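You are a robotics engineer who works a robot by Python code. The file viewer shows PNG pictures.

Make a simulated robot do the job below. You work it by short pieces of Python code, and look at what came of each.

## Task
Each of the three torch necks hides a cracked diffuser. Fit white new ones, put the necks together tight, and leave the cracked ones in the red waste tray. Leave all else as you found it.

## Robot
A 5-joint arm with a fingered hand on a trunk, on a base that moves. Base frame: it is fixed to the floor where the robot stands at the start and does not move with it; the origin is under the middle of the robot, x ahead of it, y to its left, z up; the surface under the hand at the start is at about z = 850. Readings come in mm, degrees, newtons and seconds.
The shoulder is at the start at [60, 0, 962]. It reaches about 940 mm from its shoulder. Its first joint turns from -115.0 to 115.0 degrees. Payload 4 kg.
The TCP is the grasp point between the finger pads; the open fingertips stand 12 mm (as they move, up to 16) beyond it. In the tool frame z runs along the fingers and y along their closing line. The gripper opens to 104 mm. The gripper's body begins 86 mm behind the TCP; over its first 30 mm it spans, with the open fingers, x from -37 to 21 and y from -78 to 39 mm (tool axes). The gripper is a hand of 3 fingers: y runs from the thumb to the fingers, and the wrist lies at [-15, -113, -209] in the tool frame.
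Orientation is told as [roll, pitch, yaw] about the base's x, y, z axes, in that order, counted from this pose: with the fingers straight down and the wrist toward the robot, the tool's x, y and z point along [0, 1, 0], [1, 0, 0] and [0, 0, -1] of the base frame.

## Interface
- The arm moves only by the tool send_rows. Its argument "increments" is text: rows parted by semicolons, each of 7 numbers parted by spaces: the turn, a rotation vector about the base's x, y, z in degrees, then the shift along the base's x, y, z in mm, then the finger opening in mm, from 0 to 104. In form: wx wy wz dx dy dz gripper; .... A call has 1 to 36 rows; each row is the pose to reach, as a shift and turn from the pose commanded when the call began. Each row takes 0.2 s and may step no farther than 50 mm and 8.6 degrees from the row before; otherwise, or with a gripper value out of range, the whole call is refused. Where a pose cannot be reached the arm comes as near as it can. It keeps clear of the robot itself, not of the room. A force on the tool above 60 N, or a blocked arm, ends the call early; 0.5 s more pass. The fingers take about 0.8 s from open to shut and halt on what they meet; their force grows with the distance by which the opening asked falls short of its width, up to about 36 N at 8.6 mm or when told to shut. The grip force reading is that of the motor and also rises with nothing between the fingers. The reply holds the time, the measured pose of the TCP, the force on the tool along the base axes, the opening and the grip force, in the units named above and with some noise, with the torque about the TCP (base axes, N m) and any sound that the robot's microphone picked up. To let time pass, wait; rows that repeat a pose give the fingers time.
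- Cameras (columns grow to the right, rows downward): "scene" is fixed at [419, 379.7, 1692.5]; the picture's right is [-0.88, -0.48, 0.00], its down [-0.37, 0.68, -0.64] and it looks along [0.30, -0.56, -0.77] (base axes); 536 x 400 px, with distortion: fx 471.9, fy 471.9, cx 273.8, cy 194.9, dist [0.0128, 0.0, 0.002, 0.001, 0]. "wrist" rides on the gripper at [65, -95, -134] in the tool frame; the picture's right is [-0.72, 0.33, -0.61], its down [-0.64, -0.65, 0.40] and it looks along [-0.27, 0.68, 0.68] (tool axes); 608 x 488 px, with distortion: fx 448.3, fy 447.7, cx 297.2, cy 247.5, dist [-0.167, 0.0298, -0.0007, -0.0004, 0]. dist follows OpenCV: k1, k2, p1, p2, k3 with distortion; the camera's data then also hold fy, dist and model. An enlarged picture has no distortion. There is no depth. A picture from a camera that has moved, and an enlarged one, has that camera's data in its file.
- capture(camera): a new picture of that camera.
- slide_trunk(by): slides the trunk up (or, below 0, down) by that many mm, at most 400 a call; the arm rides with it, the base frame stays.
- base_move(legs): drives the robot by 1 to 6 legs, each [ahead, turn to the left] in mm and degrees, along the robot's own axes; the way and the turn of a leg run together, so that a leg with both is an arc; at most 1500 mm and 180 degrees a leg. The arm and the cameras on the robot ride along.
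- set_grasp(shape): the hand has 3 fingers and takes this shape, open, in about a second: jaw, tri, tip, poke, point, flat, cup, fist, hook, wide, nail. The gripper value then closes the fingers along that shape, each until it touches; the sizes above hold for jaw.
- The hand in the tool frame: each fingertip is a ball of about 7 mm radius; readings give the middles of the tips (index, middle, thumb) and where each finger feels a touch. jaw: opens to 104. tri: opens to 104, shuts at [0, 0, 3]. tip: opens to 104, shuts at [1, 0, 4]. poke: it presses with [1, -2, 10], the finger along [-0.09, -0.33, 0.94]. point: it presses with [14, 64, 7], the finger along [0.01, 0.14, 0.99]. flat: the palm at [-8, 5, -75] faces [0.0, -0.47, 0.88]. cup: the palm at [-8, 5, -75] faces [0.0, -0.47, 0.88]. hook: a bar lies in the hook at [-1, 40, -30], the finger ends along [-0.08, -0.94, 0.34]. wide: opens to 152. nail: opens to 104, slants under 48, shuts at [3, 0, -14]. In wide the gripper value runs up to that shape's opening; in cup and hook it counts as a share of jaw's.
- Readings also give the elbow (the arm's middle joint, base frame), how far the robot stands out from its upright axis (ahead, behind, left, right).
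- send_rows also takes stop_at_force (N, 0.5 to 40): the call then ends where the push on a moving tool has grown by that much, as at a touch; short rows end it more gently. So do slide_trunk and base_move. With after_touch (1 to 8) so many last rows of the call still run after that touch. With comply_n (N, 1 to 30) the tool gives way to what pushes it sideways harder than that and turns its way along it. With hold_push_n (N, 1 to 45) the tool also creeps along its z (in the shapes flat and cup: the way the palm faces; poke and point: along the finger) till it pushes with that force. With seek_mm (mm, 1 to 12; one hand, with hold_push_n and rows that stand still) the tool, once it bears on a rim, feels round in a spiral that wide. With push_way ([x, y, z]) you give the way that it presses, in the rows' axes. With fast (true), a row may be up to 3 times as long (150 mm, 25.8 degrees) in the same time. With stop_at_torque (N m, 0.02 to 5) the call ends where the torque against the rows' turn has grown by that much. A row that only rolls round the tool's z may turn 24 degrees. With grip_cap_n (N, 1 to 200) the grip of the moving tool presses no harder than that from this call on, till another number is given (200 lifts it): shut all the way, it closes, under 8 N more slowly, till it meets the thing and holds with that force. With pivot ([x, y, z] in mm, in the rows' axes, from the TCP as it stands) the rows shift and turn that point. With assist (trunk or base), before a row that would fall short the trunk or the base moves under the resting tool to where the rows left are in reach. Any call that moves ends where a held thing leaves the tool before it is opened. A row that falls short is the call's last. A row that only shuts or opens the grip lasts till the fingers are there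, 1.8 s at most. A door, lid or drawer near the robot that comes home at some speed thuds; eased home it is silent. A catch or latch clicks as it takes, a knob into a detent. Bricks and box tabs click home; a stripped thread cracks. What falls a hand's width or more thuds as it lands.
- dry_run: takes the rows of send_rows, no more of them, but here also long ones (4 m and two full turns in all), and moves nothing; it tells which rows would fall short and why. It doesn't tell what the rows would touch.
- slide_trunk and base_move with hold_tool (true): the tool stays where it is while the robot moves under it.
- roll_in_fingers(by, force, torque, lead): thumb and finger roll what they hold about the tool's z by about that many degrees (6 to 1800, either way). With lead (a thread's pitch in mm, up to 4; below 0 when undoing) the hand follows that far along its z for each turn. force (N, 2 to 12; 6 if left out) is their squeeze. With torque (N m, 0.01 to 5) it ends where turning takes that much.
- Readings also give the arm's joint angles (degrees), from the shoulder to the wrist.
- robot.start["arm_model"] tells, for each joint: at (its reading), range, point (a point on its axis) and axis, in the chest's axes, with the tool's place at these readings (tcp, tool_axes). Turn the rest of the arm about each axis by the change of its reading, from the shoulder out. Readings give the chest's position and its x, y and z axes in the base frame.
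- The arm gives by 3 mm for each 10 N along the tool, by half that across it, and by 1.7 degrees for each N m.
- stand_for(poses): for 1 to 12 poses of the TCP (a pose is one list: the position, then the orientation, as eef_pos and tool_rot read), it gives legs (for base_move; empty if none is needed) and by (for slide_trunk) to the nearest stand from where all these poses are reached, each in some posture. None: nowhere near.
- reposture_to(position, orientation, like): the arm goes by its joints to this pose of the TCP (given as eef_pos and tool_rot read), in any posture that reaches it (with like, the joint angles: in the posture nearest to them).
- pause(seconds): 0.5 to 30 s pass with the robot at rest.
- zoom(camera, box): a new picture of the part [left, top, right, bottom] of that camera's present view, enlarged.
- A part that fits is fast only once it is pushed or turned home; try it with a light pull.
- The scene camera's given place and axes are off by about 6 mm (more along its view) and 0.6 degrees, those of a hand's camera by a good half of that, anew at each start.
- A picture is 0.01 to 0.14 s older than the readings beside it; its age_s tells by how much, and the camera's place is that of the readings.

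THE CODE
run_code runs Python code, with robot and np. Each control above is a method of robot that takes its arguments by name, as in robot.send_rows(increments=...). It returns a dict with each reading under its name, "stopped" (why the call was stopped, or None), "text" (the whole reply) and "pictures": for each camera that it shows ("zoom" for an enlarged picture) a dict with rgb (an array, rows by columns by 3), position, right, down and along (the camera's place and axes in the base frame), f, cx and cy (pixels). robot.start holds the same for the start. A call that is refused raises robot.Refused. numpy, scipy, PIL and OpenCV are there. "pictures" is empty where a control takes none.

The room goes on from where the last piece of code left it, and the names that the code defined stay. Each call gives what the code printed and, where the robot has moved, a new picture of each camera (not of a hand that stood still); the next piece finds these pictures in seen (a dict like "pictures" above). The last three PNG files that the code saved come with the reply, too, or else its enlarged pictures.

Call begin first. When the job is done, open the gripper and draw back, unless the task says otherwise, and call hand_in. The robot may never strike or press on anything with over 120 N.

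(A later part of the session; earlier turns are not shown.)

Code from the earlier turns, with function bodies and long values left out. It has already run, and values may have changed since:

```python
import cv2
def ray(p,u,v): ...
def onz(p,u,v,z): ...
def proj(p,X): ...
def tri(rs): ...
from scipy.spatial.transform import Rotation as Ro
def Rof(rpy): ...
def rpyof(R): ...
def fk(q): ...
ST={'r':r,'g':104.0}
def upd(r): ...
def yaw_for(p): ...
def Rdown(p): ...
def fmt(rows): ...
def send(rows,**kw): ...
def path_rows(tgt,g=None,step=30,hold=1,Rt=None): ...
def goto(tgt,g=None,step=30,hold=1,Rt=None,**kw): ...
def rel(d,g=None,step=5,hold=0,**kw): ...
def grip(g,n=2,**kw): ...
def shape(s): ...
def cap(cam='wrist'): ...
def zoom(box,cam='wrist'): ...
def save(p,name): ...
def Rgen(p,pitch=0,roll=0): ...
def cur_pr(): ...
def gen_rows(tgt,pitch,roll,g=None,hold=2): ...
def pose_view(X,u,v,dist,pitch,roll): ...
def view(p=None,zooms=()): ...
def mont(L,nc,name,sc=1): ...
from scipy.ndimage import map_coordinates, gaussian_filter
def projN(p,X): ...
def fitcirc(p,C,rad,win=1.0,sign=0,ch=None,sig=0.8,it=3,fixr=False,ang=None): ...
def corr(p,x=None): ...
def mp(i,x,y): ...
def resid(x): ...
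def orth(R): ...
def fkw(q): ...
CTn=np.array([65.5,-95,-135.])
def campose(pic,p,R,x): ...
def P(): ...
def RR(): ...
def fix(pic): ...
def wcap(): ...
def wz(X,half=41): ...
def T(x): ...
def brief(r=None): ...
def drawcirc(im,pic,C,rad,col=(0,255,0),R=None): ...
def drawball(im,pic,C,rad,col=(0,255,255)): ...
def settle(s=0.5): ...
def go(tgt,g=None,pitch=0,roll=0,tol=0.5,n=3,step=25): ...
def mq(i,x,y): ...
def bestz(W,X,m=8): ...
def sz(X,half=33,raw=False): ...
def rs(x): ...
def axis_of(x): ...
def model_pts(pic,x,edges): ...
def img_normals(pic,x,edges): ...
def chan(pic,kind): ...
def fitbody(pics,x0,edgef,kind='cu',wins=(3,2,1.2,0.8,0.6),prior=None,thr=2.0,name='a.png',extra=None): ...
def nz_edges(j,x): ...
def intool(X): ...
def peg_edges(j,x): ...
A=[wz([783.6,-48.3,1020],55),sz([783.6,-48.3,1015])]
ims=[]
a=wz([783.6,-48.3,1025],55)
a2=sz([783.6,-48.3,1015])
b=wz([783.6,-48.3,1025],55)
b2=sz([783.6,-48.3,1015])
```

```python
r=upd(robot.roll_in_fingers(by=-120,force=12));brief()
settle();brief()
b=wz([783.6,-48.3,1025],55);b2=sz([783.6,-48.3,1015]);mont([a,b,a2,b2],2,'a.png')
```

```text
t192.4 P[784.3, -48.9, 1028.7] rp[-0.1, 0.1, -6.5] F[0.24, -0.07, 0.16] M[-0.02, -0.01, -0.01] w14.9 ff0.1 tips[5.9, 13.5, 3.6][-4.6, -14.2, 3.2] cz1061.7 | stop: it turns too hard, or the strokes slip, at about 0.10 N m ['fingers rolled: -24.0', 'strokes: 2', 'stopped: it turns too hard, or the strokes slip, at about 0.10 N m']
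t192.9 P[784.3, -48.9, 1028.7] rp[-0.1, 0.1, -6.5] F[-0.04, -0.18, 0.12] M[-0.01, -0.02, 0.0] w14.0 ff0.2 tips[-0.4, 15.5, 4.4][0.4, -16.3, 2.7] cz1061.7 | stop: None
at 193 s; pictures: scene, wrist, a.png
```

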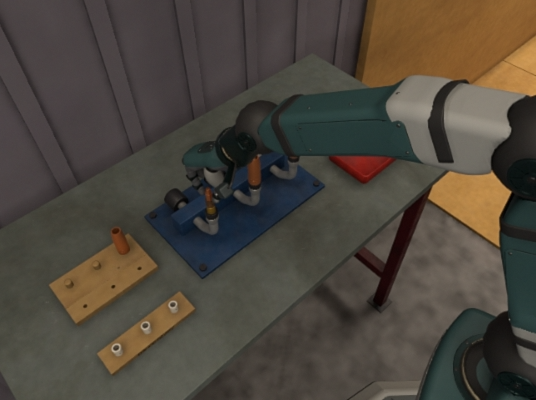

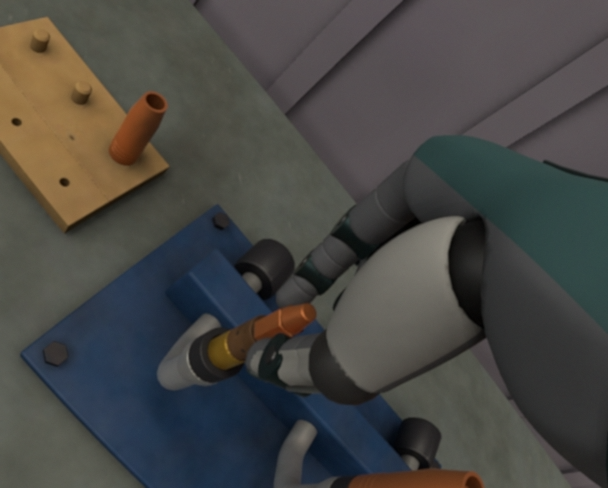

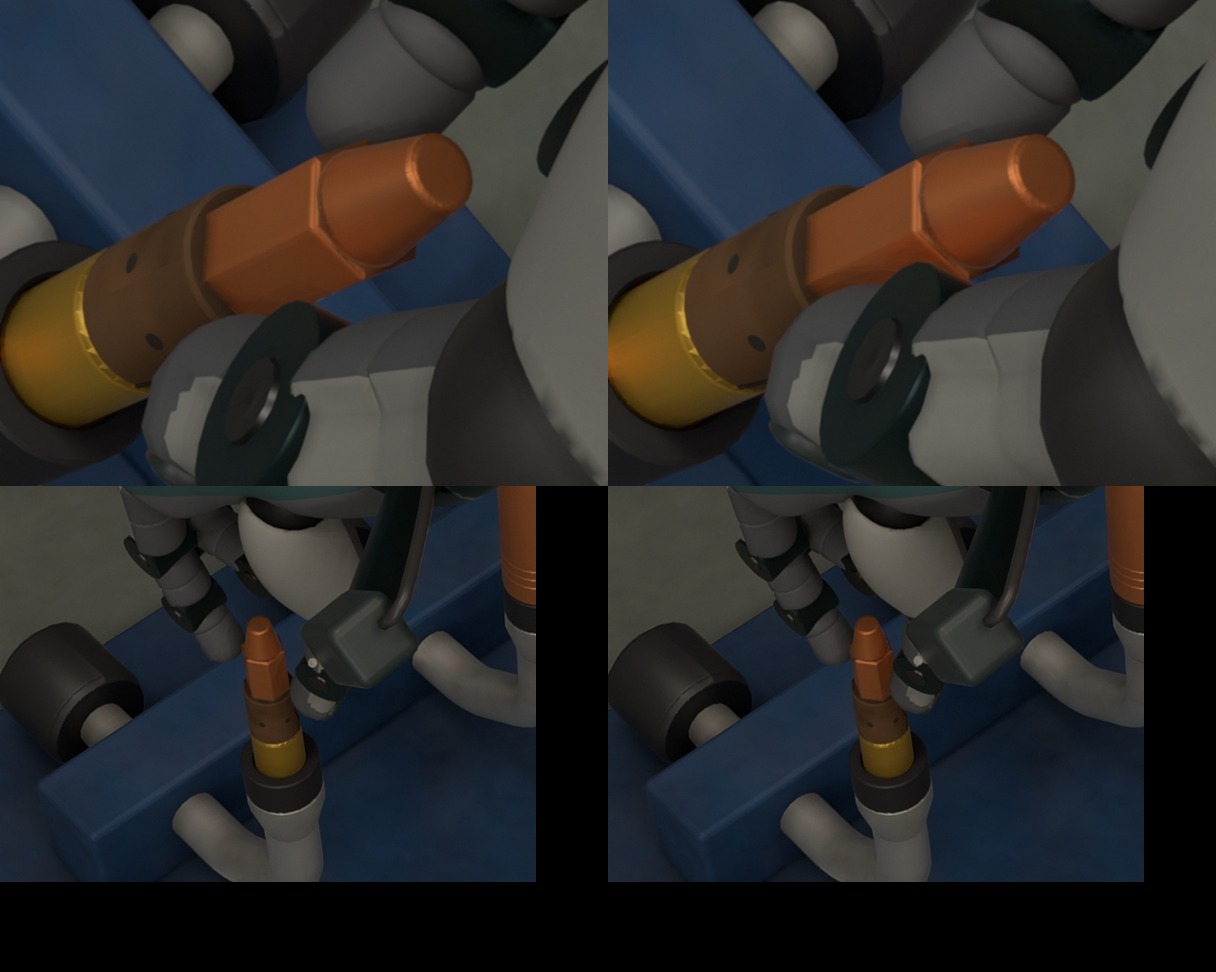

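```python
grip(20,n=2,grip_cap_n=200)
r=upd(robot.roll_in_fingers(by=-120,force=12));brief()
settle();brief()
b=wz([783.6,-48.3,1025],55);b2=sz([783.6,-48.3,1015]);mont([a,b,a2,b2],2,'a.png')
```

```text
t202.9 P[783.6, -48.8, 1028.3] rp[-0.1, 0.3, -6.5] F[0.11, -0.5, 0.28] M[0.01, 0.01, 0.0] w14.1 ff0.1 tips[5.5, 11.8, 4.1][-3.5, -15.0, 3.2] cz1061.7 | stop: it turns too hard, or the strokes slip, at about 0.13 N m ['fingers rolled: -103.0', 'strokes: 3', 'stopped: it turns too hard, or the strokes slip, at about 0.13 N m']
t203.4 P[783.6, -48.8, 1028.3] rp[-0.1, 0.3, -6.5] F[0.01, -0.02, -0.18] M[0.01, -0.02, -0.01] w14.3 ff0.1 tips[1.4, 15.8, 3.9][0.1, -16.3, 3.1] cz1061.7 | stop: None
at 203 s; pictures: scene, wrist, a.png
```

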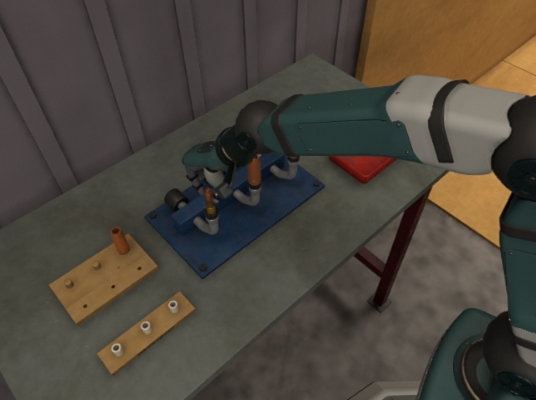

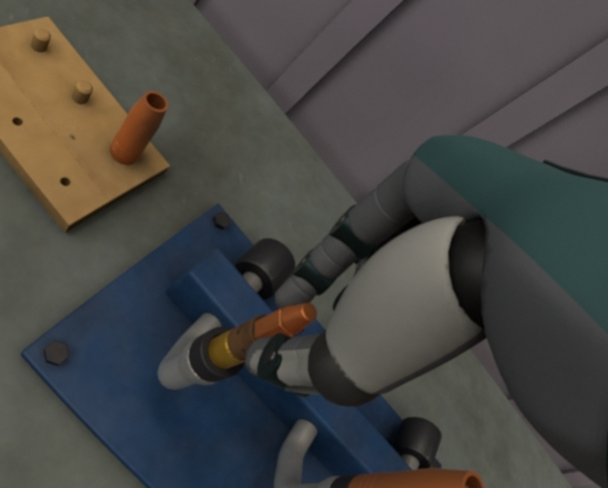

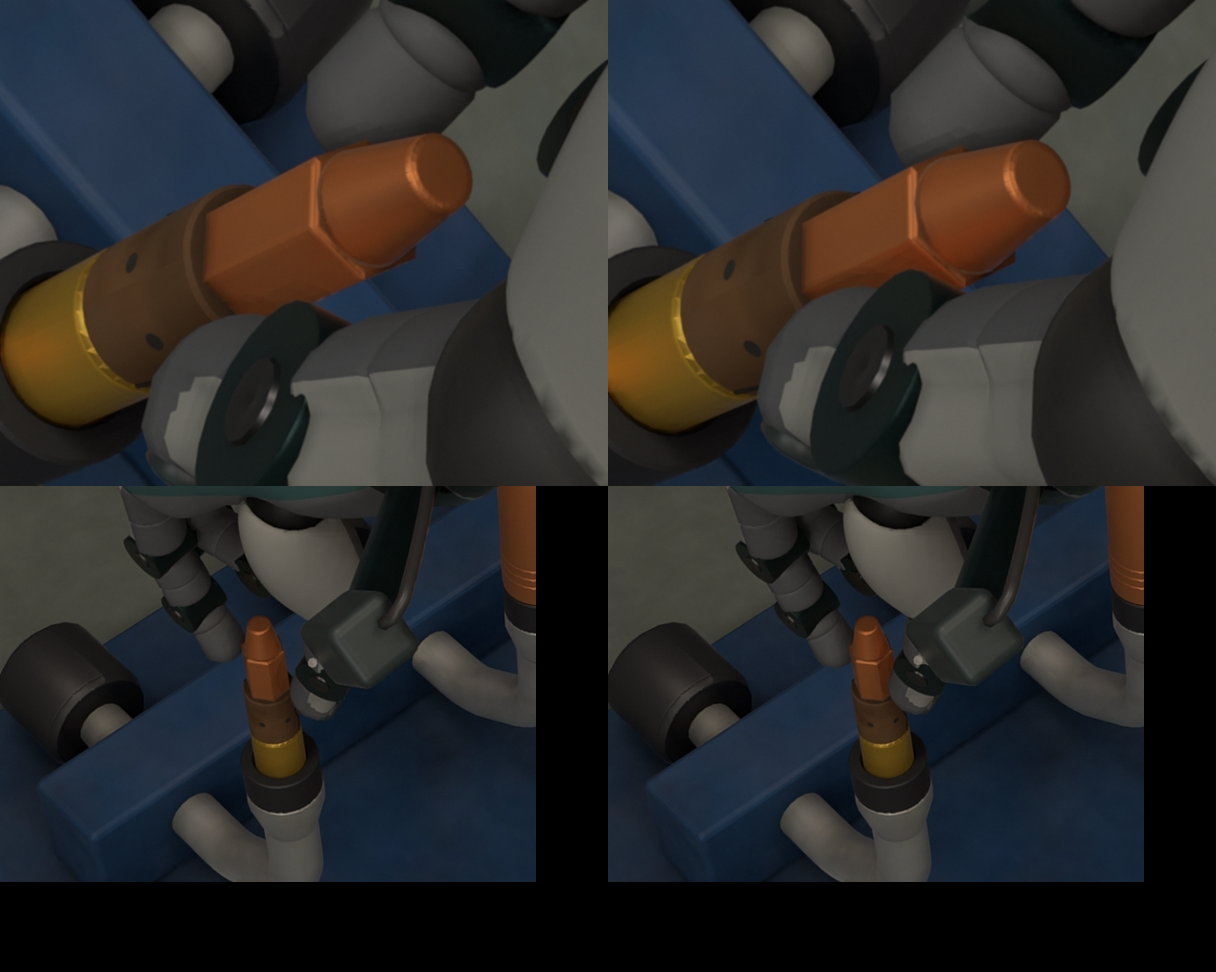

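```python
r=upd(robot.roll_in_fingers(by=-90,force=12,torque=0.3));brief()
settle();brief()
b=wz([783.6,-48.3,1025],55);b2=sz([783.6,-48.3,1015]);mont([a,b,a2,b2],2,'a.png')
```

```text
t238.3 P[783.3, -50.2, 1027.9] rp[1.4, 0.2, -8.8] F[-0.7, -0.4, 0.2] M[0.01, 0.01, 0.01] w29.4 ff0.1 tips[0.3, 21.2, 4.4][-0.1, -21.0, 3.0] cz1061.7 | stop: it turns too hard, or the strokes slip, at about 0.04 N m ['fingers rolled: -74.0', 'strokes: 2', 'stopped: it turns too hard, or the strokes slip, at about 0.04 N m']
t238.8 P[783.3, -50.2, 1027.9] rp[1.4, 0.2, -8.8] F[0.22, -0.06, 0.05] M[-0.01, -0.01, -0.03] w29.4 ff0.0 tips[0.3, 21.2, 4.4][-0.1, -21.0, 3.0] cz1061.7 | stop: None
at 239 s; pictures: scene, wrist, a.png
```

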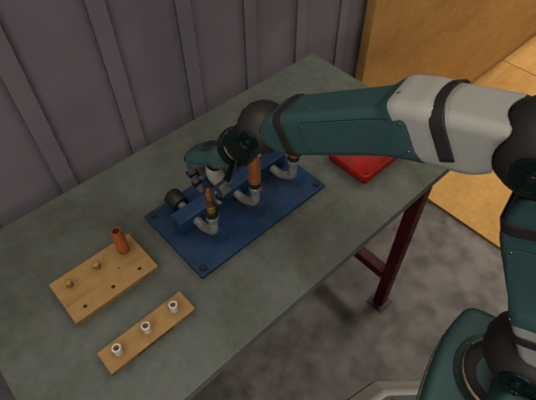

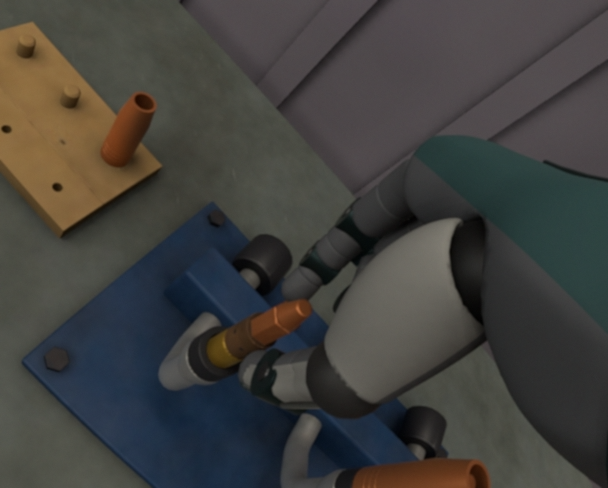

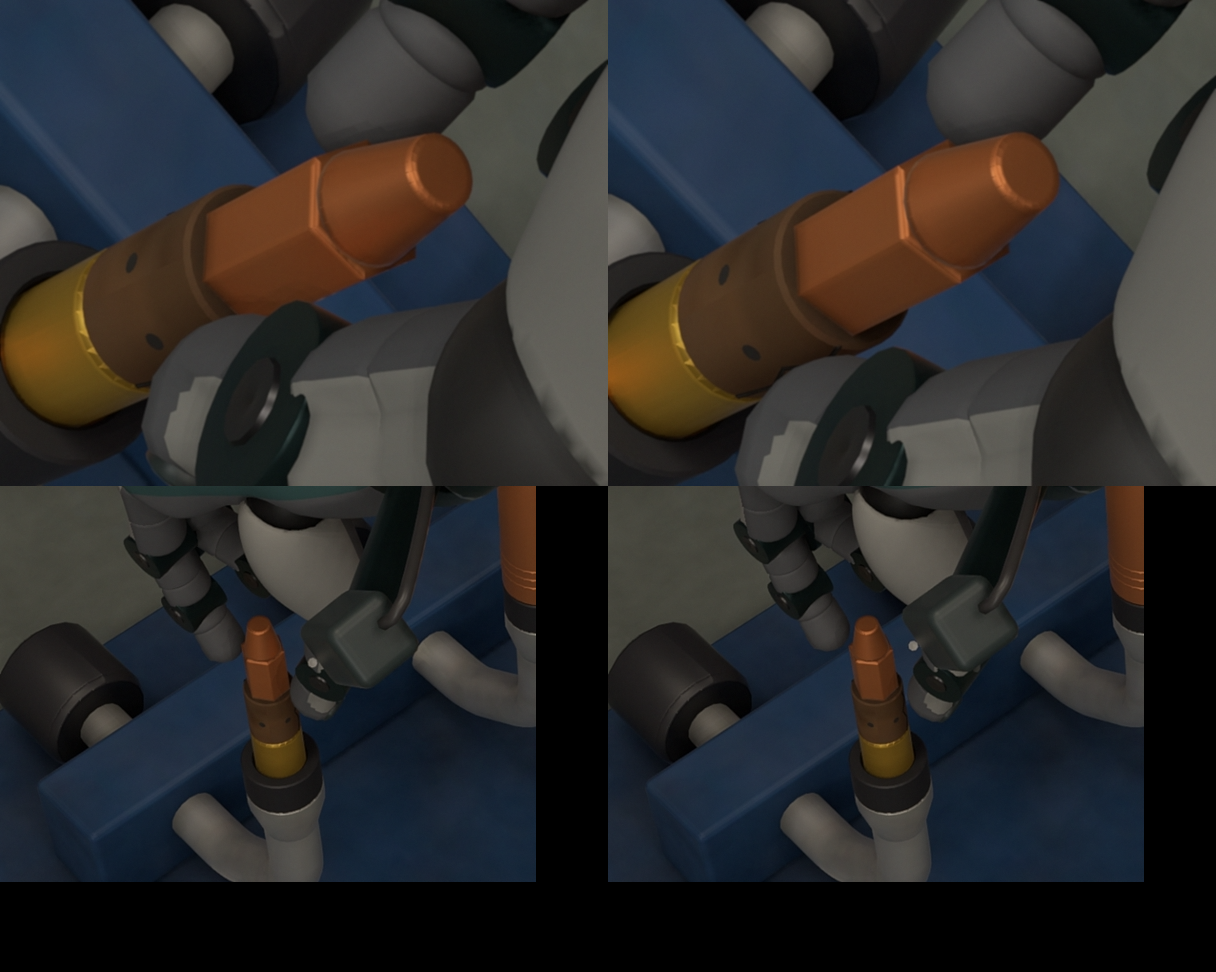

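```python
d=np.abs(a2['rgb'].astype(int)-b2['rgb'].astype(int)).astype(np.uint8)
cr=lambda im:cv2.resize(im[110:260,200:330],None,fx=4,fy=4,interpolation=cv2.INTER_CUBIC)
mont([cr(a2['rgb']),cr(b2['rgb']),cr(np.clip(d.astype(int)*4,0,255).astype(np.uint8))],3,'a.png')
cs=np.array([onz(b,*uv,1032.3) for uv in [(340,143),(290,167),(293,238),(352,282),(404,250)]])
c0=np.array([783.6,-48.3]);dd=cs[:,:2]-c0
print(np.degrees(np.arctan2(dd[:,1],dd[:,0])).round(1),np.linalg.norm(dd,axis=1).round(2))
from scipy.optimize import brentq
def pinch_pose(c,roll,off=(0,-1,3.5)):
    pitch=brentq(lambda a:Rgen(c,a,roll)[2,1],-40,40)
    p=np.array(c,float)
    for i in range(4):
        R=Rgen(p,pitch,roll);p=np.array(c)-R@np.array(off)
    return p,R,pitch
for ro in range(-40,41,10):
    p,R,pi=pinch_pose([783.6,-48.3,1025],ro)
    print(ro,p.round(1),round(pi,1),'yaw of pinch',round(np.degrees(np.arctan2(R[1,1],R[0,1])),1),'tilt',round(np.degrees(np.arccos(-R[2,2])),1),'cam',(p+R@CTn).round(0))
```

```text
[  26.3   81.5  135.4 -163.   -92.6] [6.95 7.45 7.27 6.32 6.37]
-40 [ 783.8  -46.4 1028.1] -7.5 yaw of pinch 27.2 tilt 26.8 cam [ 645.   16. 1119.]
-30 [ 784.2  -46.9 1028.3] -4.0 yaw of pinch 19.2 tilt 19.2 cam [ 660.   22. 1134.]
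-20 [ 784.4  -47.4 1028.4] -1.7 yaw of pinch 10.7 tilt 12.4 cam [ 674.   26. 1146.]
-10 [ 784.6  -47.9 1028.5] -0.4 yaw of pinch 2.1 tilt 6.1 cam [ 687.   28. 1156.]
0 [ 784.6  -48.4 1028.5] 0.0 yaw of pinch -6.6 tilt 0.0 cam [ 698.   27. 1164.]
10 [ 784.5  -48.9 1028.5] -0.4 yaw of pinch -15.2 tilt 6.1 cam [ 706.   25. 1170.]
20 [ 784.2  -49.4 1028.4] -1.7 yaw of pinch -23.7 tilt 12.4 cam [ 711.   21. 1174.]
30 [ 783.8  -49.8 1028.3] -4.0 yaw of pinch -31.9 tilt 19.2 cam [ 712.   15. 1177.]
40 [ 783.4  -50.2 1028.1] -7.5 yaw of pinch -39.6 tilt 26.8 cam [ 709.    9. 1178.]
at 239 s; pictures: a.png
```

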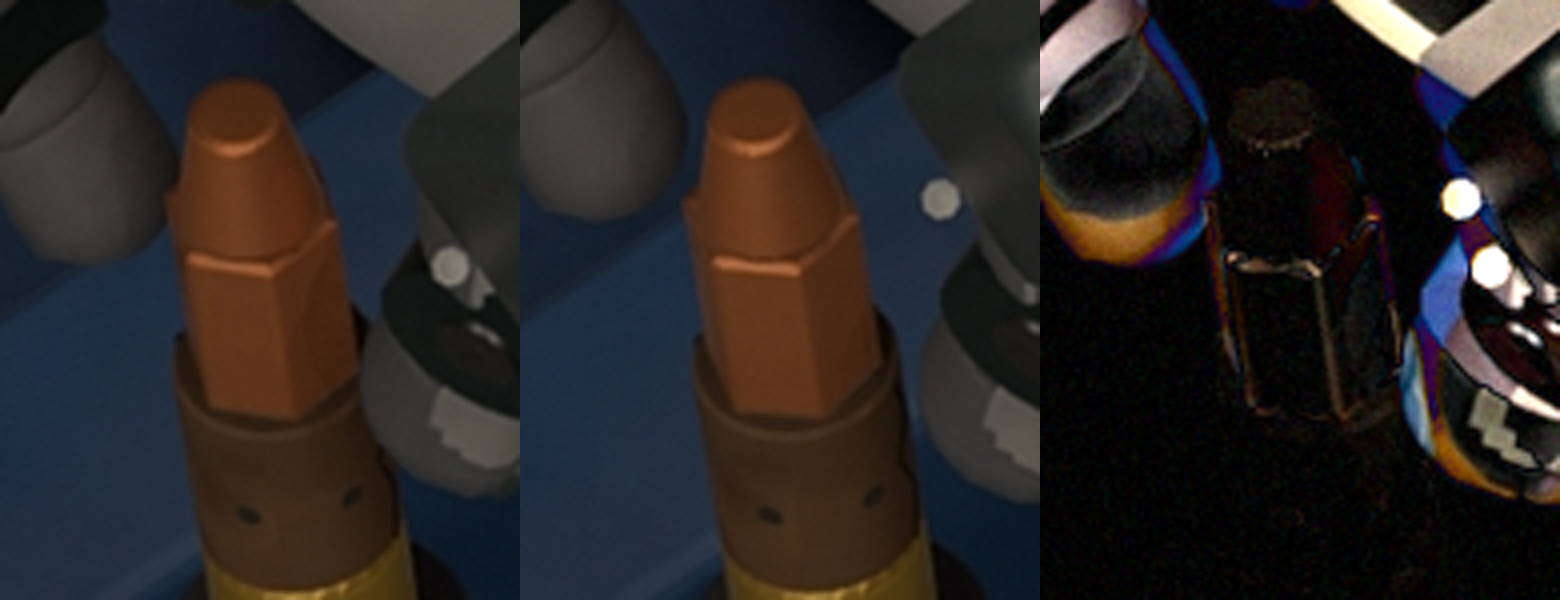

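```python
go([784.2,-48.3,1028.5]);grip(20,n=3);brief()
a2=sz([783.6,-48.3,1015])
r=upd(robot.roll_in_fingers(by=-150,force=12));brief()
settle();brief()
b=wz([783.6,-48.3,1025],55);b2=sz([783.6,-48.3,1015])
def cmp(a2,b2,name='a.png'):
    d=np.abs(a2['rgb'].astype(int)-b2['rgb'].astype(int))
    mont([cr(a2['rgb']),cr(b2['rgb']),cr(np.clip(d*4,0,255).astype(np.uint8))],3,name)
cmp(a2,b2)
```

```text
t242.6 P[784.5, -48.5, 1029.7] rp[0.3, -0.0, -7.0] F[0.21, -0.02, -0.21] M[-0.01, 0.02, 0.03] w17.2 ff0.0 tips[-0.1, 16.9, 4.0][-0.2, -17.9, 2.7] cz1061.7 | stop: None 
t254.3 P[783.6, -48.4, 1029.7] rp[0.3, 0.1, -7.0] F[0.19, -0.46, -0.02] M[0.03, -0.04, -0.02] w18.1 ff0.0 tips[2.5, 14.1, 4.5][-3.4, -16.4, 2.6] cz1061.7 | stop: it turns too hard, or the strokes slip, at about 0.12 N m ['fingers rolled: -120.0', 'strokes: 4', 'stopped: it turns too hard, or the strokes slip, at about 0.12 N m']
t254.8 P[783.6, -48.4, 1029.7] rp[0.3, 0.1, -7.0] F[-0.03, 0.41, -0.06] M[0.01, -0.01, 0.0] w17.5 ff0.0 tips[1.3, 16.0, 3.9][-1.0, -16.3, 2.7] cz1061.7 | stop: None
at 255 s; pictures: scene, wrist, a.png
```

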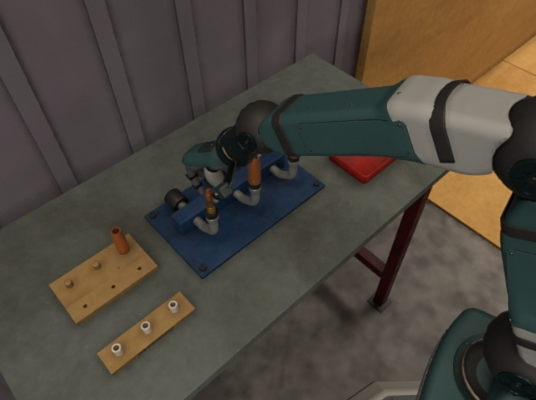

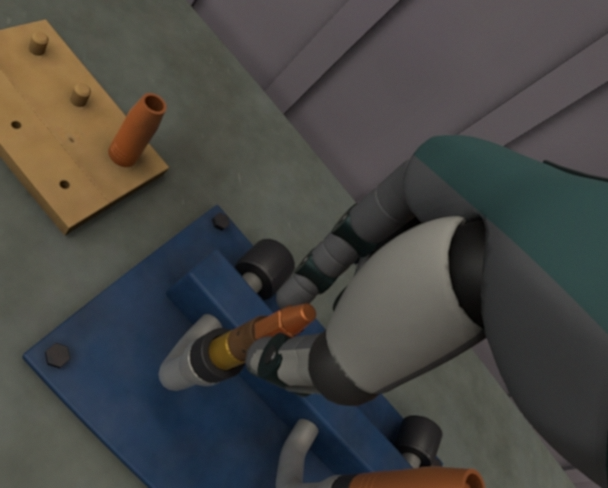

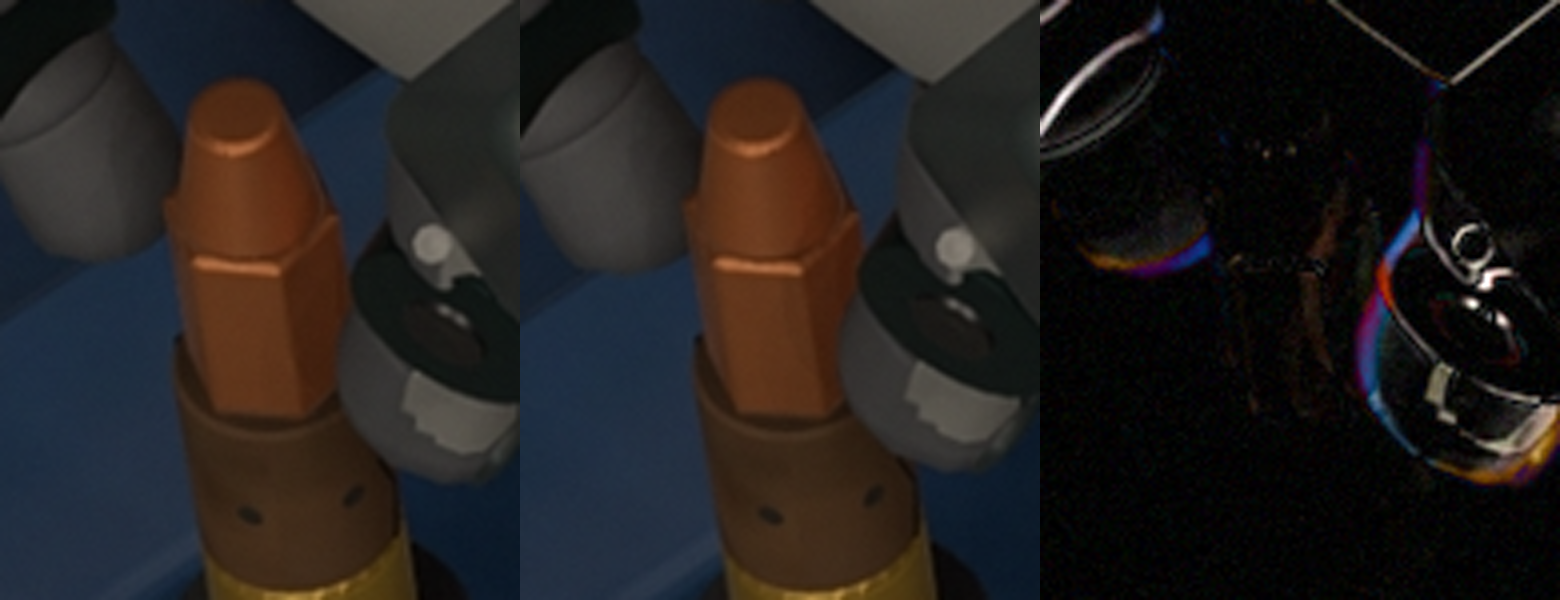

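```python
def to_pinch(c,roll,g=None):
    p,R,pi=pinch_pose(c,roll)
    # keep the pinch centre still on the way
    r0=cur_pr()[1];n=max(1,int(np.ceil(abs(roll-r0)/4)));p0=P();Rm=RR();g=ST['g'] if g is None else g
    e=p0-pinch_pose(c,r0)[0];rows=[]
    for i in range(1,n+1):
        pp,Rr,_=pinch_pose(c,r0+(roll-r0)*i/n)
        rows.append([*np.degrees(Ro.from_matrix(Rr@Rm.T).as_rotvec()),*(pp+e*(1-i/n)-p0),g])
    send(rows+[rows[-1]]*2)
    return go(p,pitch=pi,roll=roll,tol=0.7,n=2)
def twist(c,r0,r1,step=2.5,hold=2,**kw):
    p0,Rm,_=pinch_pose(c,r0);n=max(1,int(np.ceil(abs(r1-r0)/step)));rows=[]
    for i in range(1,n+1):
        pp,Rr,_=pinch_pose(c,r0+(r1-r0)*i/n)
        rows.append([*np.degrees(Ro.from_matrix(Rr@Rm.T).as_rotvec()),*(pp-p0),ST['g']])
    return send(rows+[rows[-1]]*hold,**kw)
def meanM(n=5):
    L=[];Fs=[]
    for i in range(n):
        r=settle();L.append(r['moment']);Fs.append(r['mean force'])
    return np.mean(L,0),np.mean(Fs,0)
c3=np.array([783.6,-48.3,1025.])
grip(24,n=2);to_pinch(c3,12);brief()
grip(0,n=4,grip_cap_n=24);brief();print(meanM(3))
ims=[cr(sz([783.6,-48.3,1015])['rgb'])]
for r0 in range(12,-24,-6):
    twist(c3,r0,r0-6);M,Fm=meanM(3);brief();print('roll',r0-6,'M',M.round(3),'F',Fm.round(1))
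    ims.append(cr(sz([783.6,-48.3,1015])['rgb']))
    if abs(M[2])>0.4 or np.linalg.norm(Fm)>15: break
mont(ims,4,'a.png',0.8)
```

```text
t257.5 P[784.1, -48.7, 1028.3] rp[7.2, 0.1, -16.7] F[0.22, -0.31, -0.45] M[0.01, 0.0, 0.01] w24.7 ff0.0 tips[0.1, 19.7, 3.9][-0.4, -20.2, 2.6] cz1061.7 | stop: None 
t259.6 P[783.8, -48.7, 1027.7] rp[7.2, 0.1, -16.7] F[0.51, -0.03, 0.11] M[-0.01, 0.0, 0.03] w6.8 ff23.4 tips[1.1, 9.0, 3.8][-1.4, -11.4, 2.1] cz1061.7 | stop: None ['touch: [[0.7, 6.0, 3.3], -, [-0.1, -5.6, 2.0]]']
(array([ 0.00666667, -0.04666667,  0.02333333]), array([0.44333333, 0.35      , 0.00666667]))
t263.7 P[783.9, -48.9, 1027.5] rp[3.7, 0.2, -11.9] F[-0.26, -0.71, 0.22] M[0.0, 0.0, 0.03] w6.5 ff24.0 tips[1.1, 9.0, 3.8][1.1, -11.3, 2.6] cz1061.7 | stop: None ['touch: [[1.8, 6.2, 4.3], -, [1.7, -5.9, 2.5]]']
roll 6 M [ 0.01  -0.023  0.023] F [ 0.1 -0.3  0.1]
t266.3 P[784.3, -48.7, 1027.4] rp[0.1, -0.1, -6.8] F[-0.59, -1.94, -0.33] M[-0.01, 0.0, -0.04] w6.7 ff24.1 tips[1.1, 9.0, 3.8][2.1, -10.5, 3.2] cz1061.7 | stop: None ['touch: [[1.6, 5.3, 3.6], -, [2.3, -5.5, 2.5]]']
roll 0 M [ 0.01  -0.023 -0.01 ] F [-0.4 -1.8 -0.1]
t268.9 P[784.3, -48.8, 1027.1] rp[-3.7, 0.2, -1.3] F[-0.17, -0.23, 0.26] M[0.05, -0.01, -0.08] w6.7 ff23.6 tips[1.1, 9.0, 3.8][2.1, -10.5, 3.2] cz1061.7 | stop: None ['touch: [[0.8, 5.3, 4.3], -, [2.1, -5.2, 3.7]]']
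roll -6 M [ 0.043 -0.017 -0.06 ] F [-0.4 -0.6  0. ]
t271.5 P[784.8, -47.6, 1027.7] rp[-7.1, -0.1, 3.6] F[-1.95, -2.49, 0.34] M[0.04, -0.03, -0.1] w6.6 ff24.2 tips[1.1, 9.0, 3.8][2.1, -10.5, 3.2] cz1061.7 | stop: None ['touch: [[2.2, 4.8, 4.1], -, [0.5, -5.8, 3.7]]']
roll -12 M [ 0.05  -0.02  -0.113] F [-2.  -2.3  0.2]
t274.1 P[785.2, -47.9, 1028.0] rp[-11.0, -0.0, 8.9] F[-2.74, -0.73, -0.28] M[0.02, 0.02, -0.17] w6.8 ff24.2 tips[1.1, 9.0, 3.8][2.1, -10.5, 3.2] cz1061.7 | stop: None ['touch: [[1.9, 5.3, 3.9], -, [1.4, -7.3, 3.9]]']
roll -18 M [ 0.043 -0.007 -0.153] F [-2.7 -0.5 -0. ]
t276.7 P[785.1, -47.1, 1028.0] rp[-15.0, -0.1, 14.2] F[-3.63, -1.34, 0.54] M[0.1, -0.03, -0.16] w6.3 ff24.4 tips[1.1, 9.0, 3.8][1.2, -10.4, 2.8] cz1061.7 | stop: None ['touch: [[1.5, 4.7, 3.2], -, [-0.3, -6.3, 3.5]]']
roll -24 M [ 0.1   -0.003 -0.133] F [-3.5 -1.1  0.5]
at 277 s; pictures: scene, wrist, a.png
```

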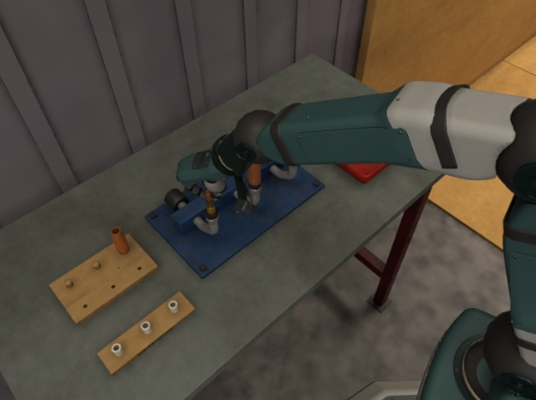

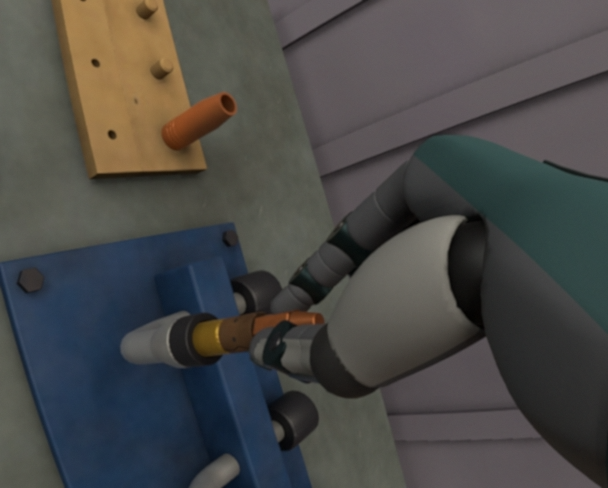

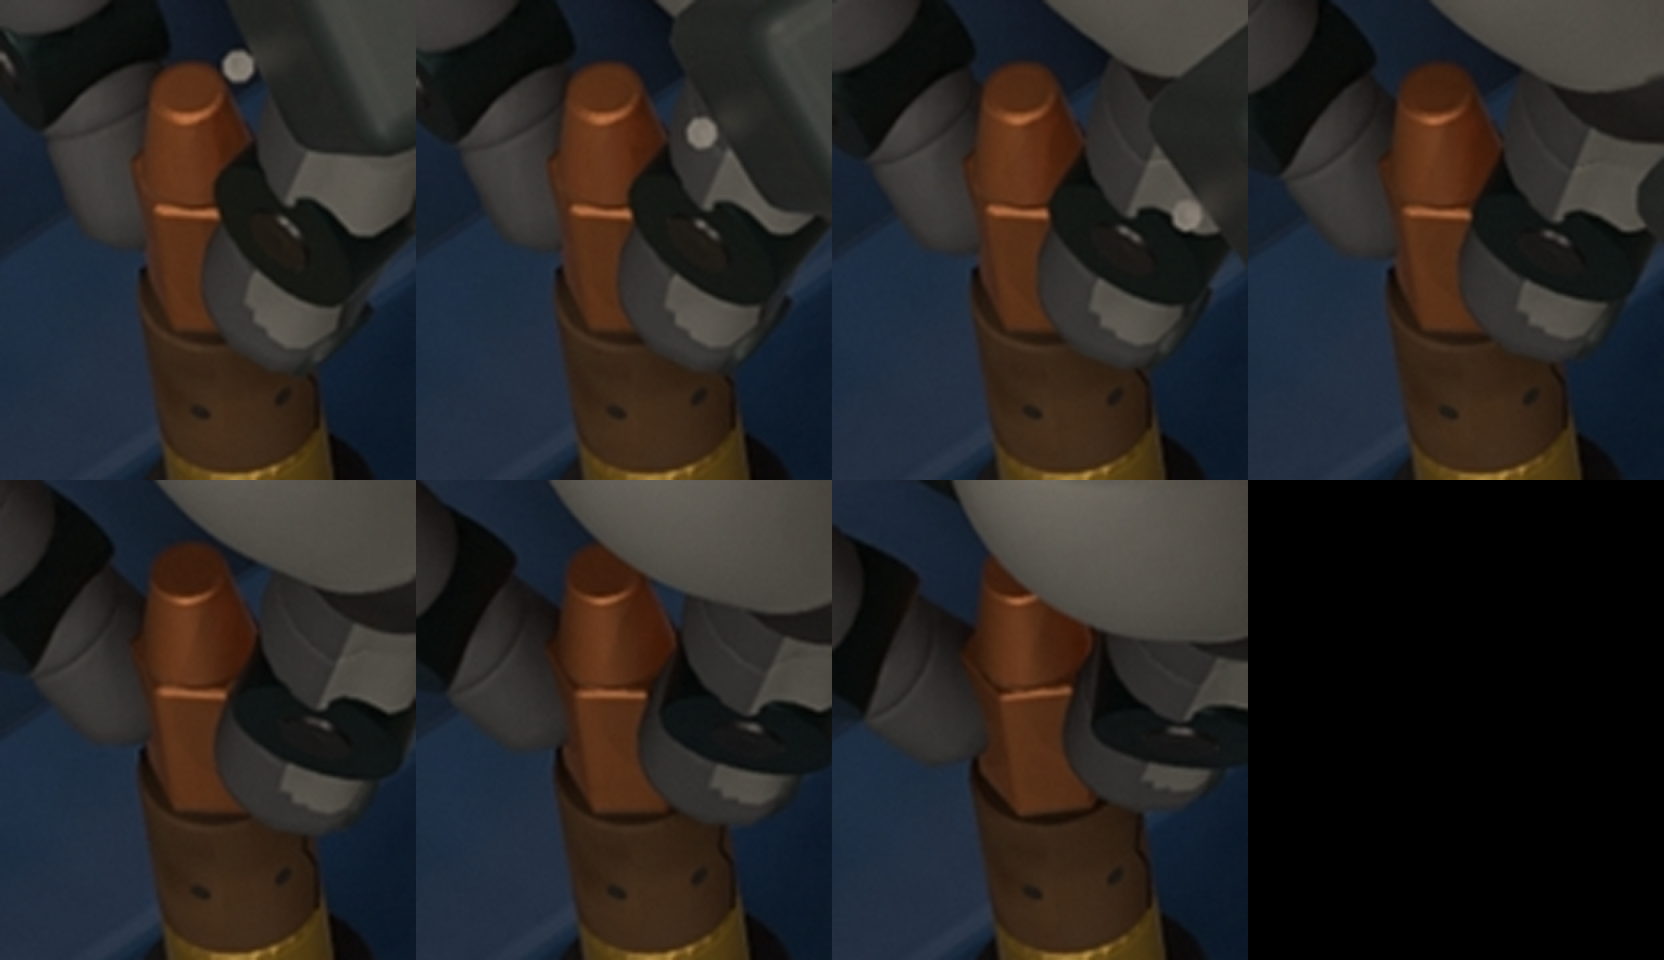

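```python
def hexang(pic,c,z0=1018,z1=1030,R=6.35,show=False):
    g=gaussian_filter(np.array(pic['rgb'],float)[...,0],0.7);zs=np.linspace(z0,z1,14)
    d=pic['position'][:2]-np.array(c[:2]);az=np.arctan2(d[1],d[0]);lat=np.array([-np.sin(az),np.cos(az),0]);best=[]
    for dl in np.arange(-0.6,0.61,0.1):
      for ph in np.arange(0,60,1.):
        sc=0;n=0
        for k in range(6):
            t=np.radians(ph+60*k)
            if np.cos(t-az)<-0.5: continue
            X=np.stack([c[0]+R*np.cos(t)+0*zs,c[1]+R*np.sin(t)+0*zs,zs],1)+lat*dl
            u1=projN(pic,X+lat*0.2);u2=projN(pic,X-lat*0.2)
            e=abs(np.median(map_coordinates(g,[u1[:,1],u1[:,0]],order=1)-map_coordinates(g,[u2[:,1],u2[:,0]],order=1)))
            sc+=np.sqrt(e)
        best.append((sc,ph,dl))
    return max(best)[1:]
def stroke(c,ra,rb,cap=24,tmax=0.4,step=8,log=True):
    grip(24,n=2);to_pinch(c,ra);grip(0,n=4,grip_cap_n=cap)
    n=int(np.ceil(abs(rb-ra)/step));rs=np.linspace(ra,rb,n+1);out=[]
    for r0,r1 in zip(rs[:-1],rs[1:]):
        twist(c,r0,r1);M,Fm=meanM(2);out.append(M[2])
        if log: print(' roll',round(r1),'Mz',round(M[2],3),'F',Fm.round(1),'w',ST['r']['grip_width'],[l for l in ST['r']['text'].split('\n') if 'heard' in l])
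        if abs(M[2])>tmax or np.linalg.norm(Fm)>15: break
    grip(24,n=3);to_pinch(c,0)
    return out
print('orig',hexang(A[1],c3),'before',hexang(b2,c3))
grip(24,n=3);to_pinch(c3,0);s1=sz([783.6,-48.3,1015]);print(hexang(s1,c3))
stroke(c3,8,-32);s2=sz([783.6,-48.3,1015]);print(hexang(s2,c3));cmp(s1,s2)
```

```text
orig (np.float64(17.0), np.float64(0.19999999999999984)) before (np.float64(28.0), np.float64(-0.30000000000000004))
(np.float64(38.0), np.float64(-0.20000000000000007))
 roll 0 Mz 0.015 F [ 0.2 -0.6  0.4] w 9.5 []
 roll -8 Mz 0.0 F [-0.3 -0.2  0.2] w 9.5 []
 roll -16 Mz -0.12 F [0.6 0.4 0.2] w 7.9 []
 roll -24 Mz -0.08 F [-0.5  2.1 -0.1] w 7.0 []
 roll -32 Mz -0.115 F [ 1.3 -0.5  0.3] w 7.3 []
(np.float64(39.0), np.float64(-0.20000000000000007))
at 304 s; pictures: scene, wrist, a.png
```

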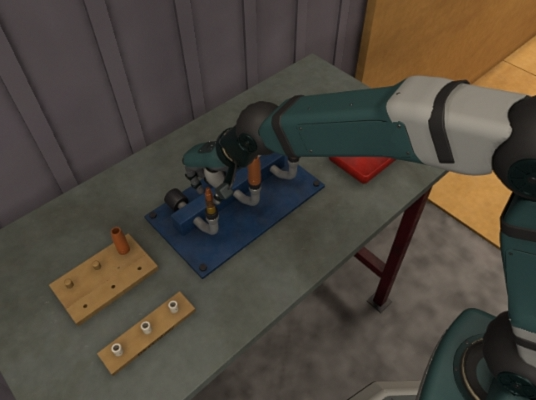

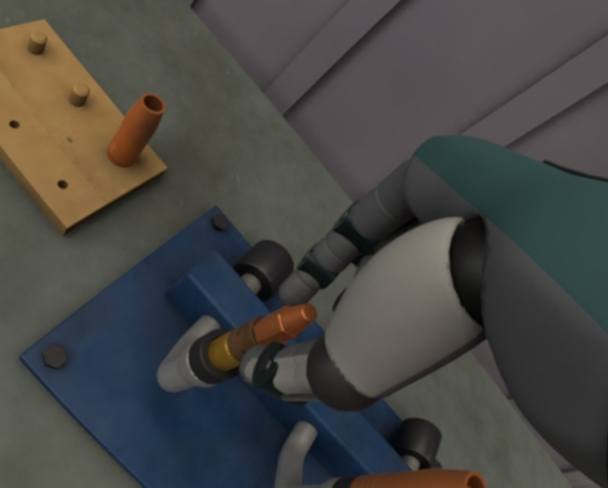

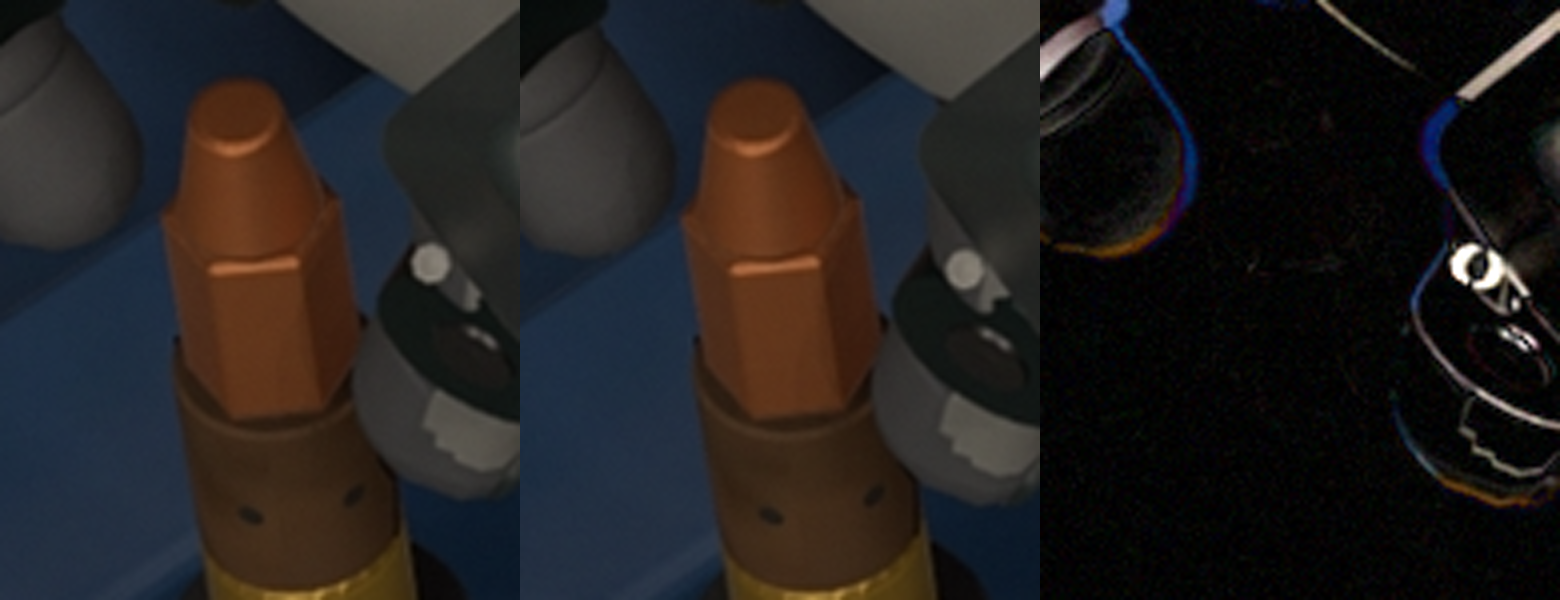

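```python
stroke(c3,42,-42,cap=32,step=12);s3=sz([783.6,-48.3,1015]);print(hexang(s3,c3));cmp(s2,s3)
```

```text
roll 30 Mz -0.12 F [-1.4 -1.   0. ] w 2.5 []
 roll 18 Mz -0.005 F [ 4.3  5.3 -0.4] w 1.8 []
 roll 6 Mz -0.025 F [-0.9 -4.3  1.7] w 4.2 []
 roll -6 Mz -0.015 F [ -1.1 -11.    2.1] w 4.1 []
 roll -18 Mz -0.015 F [ 4.6 -2.   6.6] w 5.8 []
 roll -30 Mz -0.02 F [5.2 0.5 8.5] w 6.0 []
 roll -42 Mz 0.06 F [ 3.4 20.   3.2] w 0.0 []
(np.float64(27.0), np.float64(-0.20000000000000007))
at 340 s; hardest force stop 62 N; pictures: scene, wrist, a.png
```

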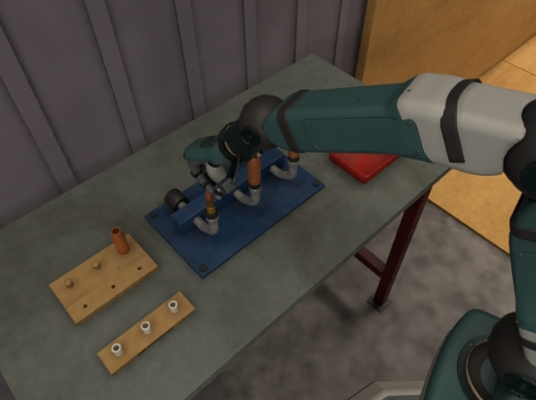

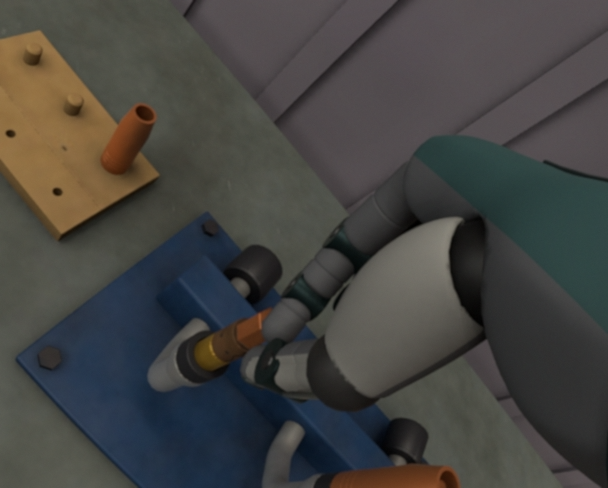

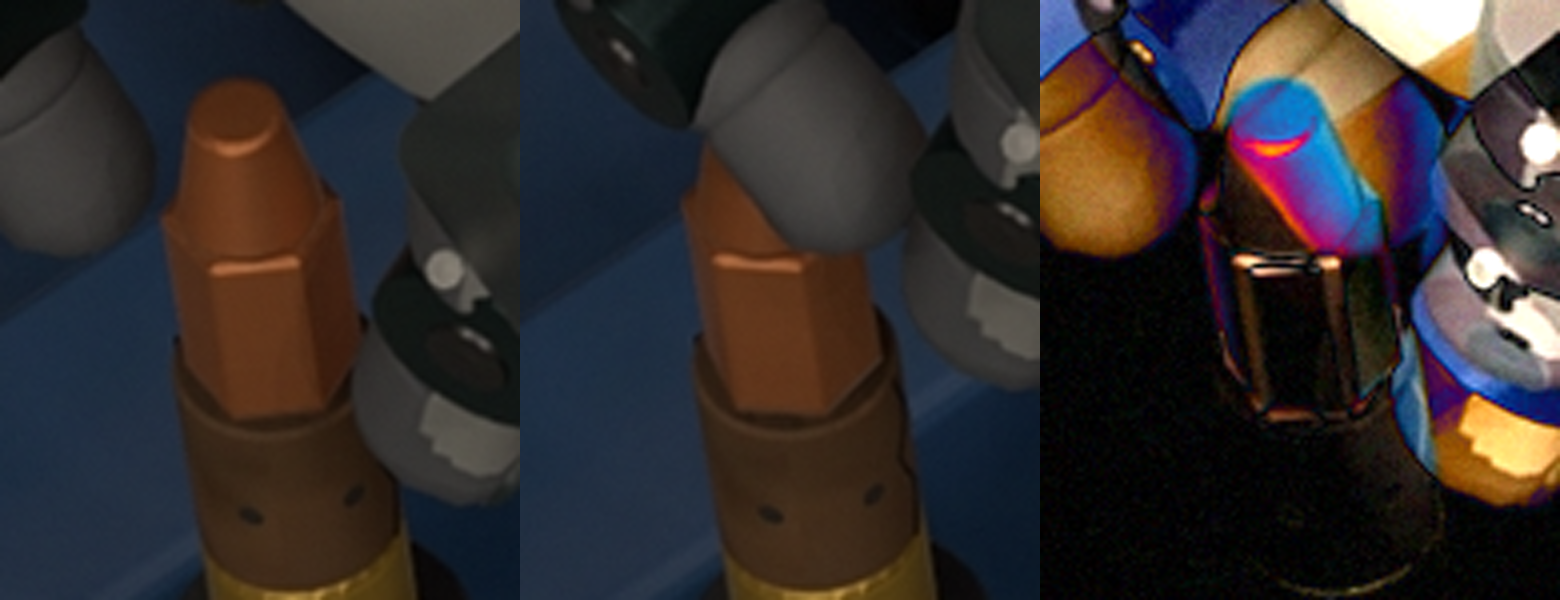

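```python
brief();settle();brief();print(ST['r']['text'])
mont([wz([783.6,-48.3,1025],70),sz([783.6,-48.3,1025])],2,'a.png')
```

```text
t339.5 P[787.5, -48.2, 1037.1] rp[0.1, -0.4, -6.6] F[-20.99, -5.99, 54.45] M[0.21, -0.03, 0.06] w14.3 ff0.0 tips[3.2, -7.7, -5.1][0.4, -19.6, 3.5] cz1062.3 | stop: None ['touch: [[2.9, -1.1, -1.5], -, -]', 'stops so far: 1, the hardest at 62 N']
t342.3 P[787.5, -48.1, 1037.2] rp[0.1, -0.4, -6.7] F[-19.06, -5.87, 53.76] M[0.21, -0.04, 0.02] w14.3 ff0.0 tips[3.2, -7.7, -5.1][0.4, -19.6, 3.5] cz1062.0 | stop: None ['touch: [[2.9, -1.0, -2.0], -, -]', 'stops so far: 1, the hardest at 62 N']
t: 342.3
eef_pos: [783.0, -48.8, 1041.7]
tool_rot: [0.2, -0.8, -6.8]
force: [-19.8, -6.2, 53.9]
mean force: [-19.06, -5.87, 53.76]
moment: [0.21, -0.04, 0.02]
grip_width: 14.3
finger_force: 0.0
shape: tip
fingertips: [[3.2, -7.7, -5.1], [-8.6, -2.9, -46.9], [0.4, -19.6, 3.5]]
touch: [[2.9, -1.0, -2.0], -, -]
joint angles: [6.6, 13.2, 0.0, 105.6, 0.0, 23.8, 0.2]
elbow: [347.0, -9.2, 1383.7]
trunk travel left (down, up): [-575.0, 415.0]
robot x, y, heading: [171.5, -0.2, 0.2]
stands out: [651.0, 286.0, 326.0, 326.0]
chest position: [166.9, 0.7, 1062.0]
chest axes: [[1.0, 0.0001, 0.0064], [-0.0001, 1.0, 0.0004], [-0.0064, -0.0004, 1.0]]
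stops so far: 1, the hardest at 62 N
at 343 s; pictures: scene, wrist, a.png
```

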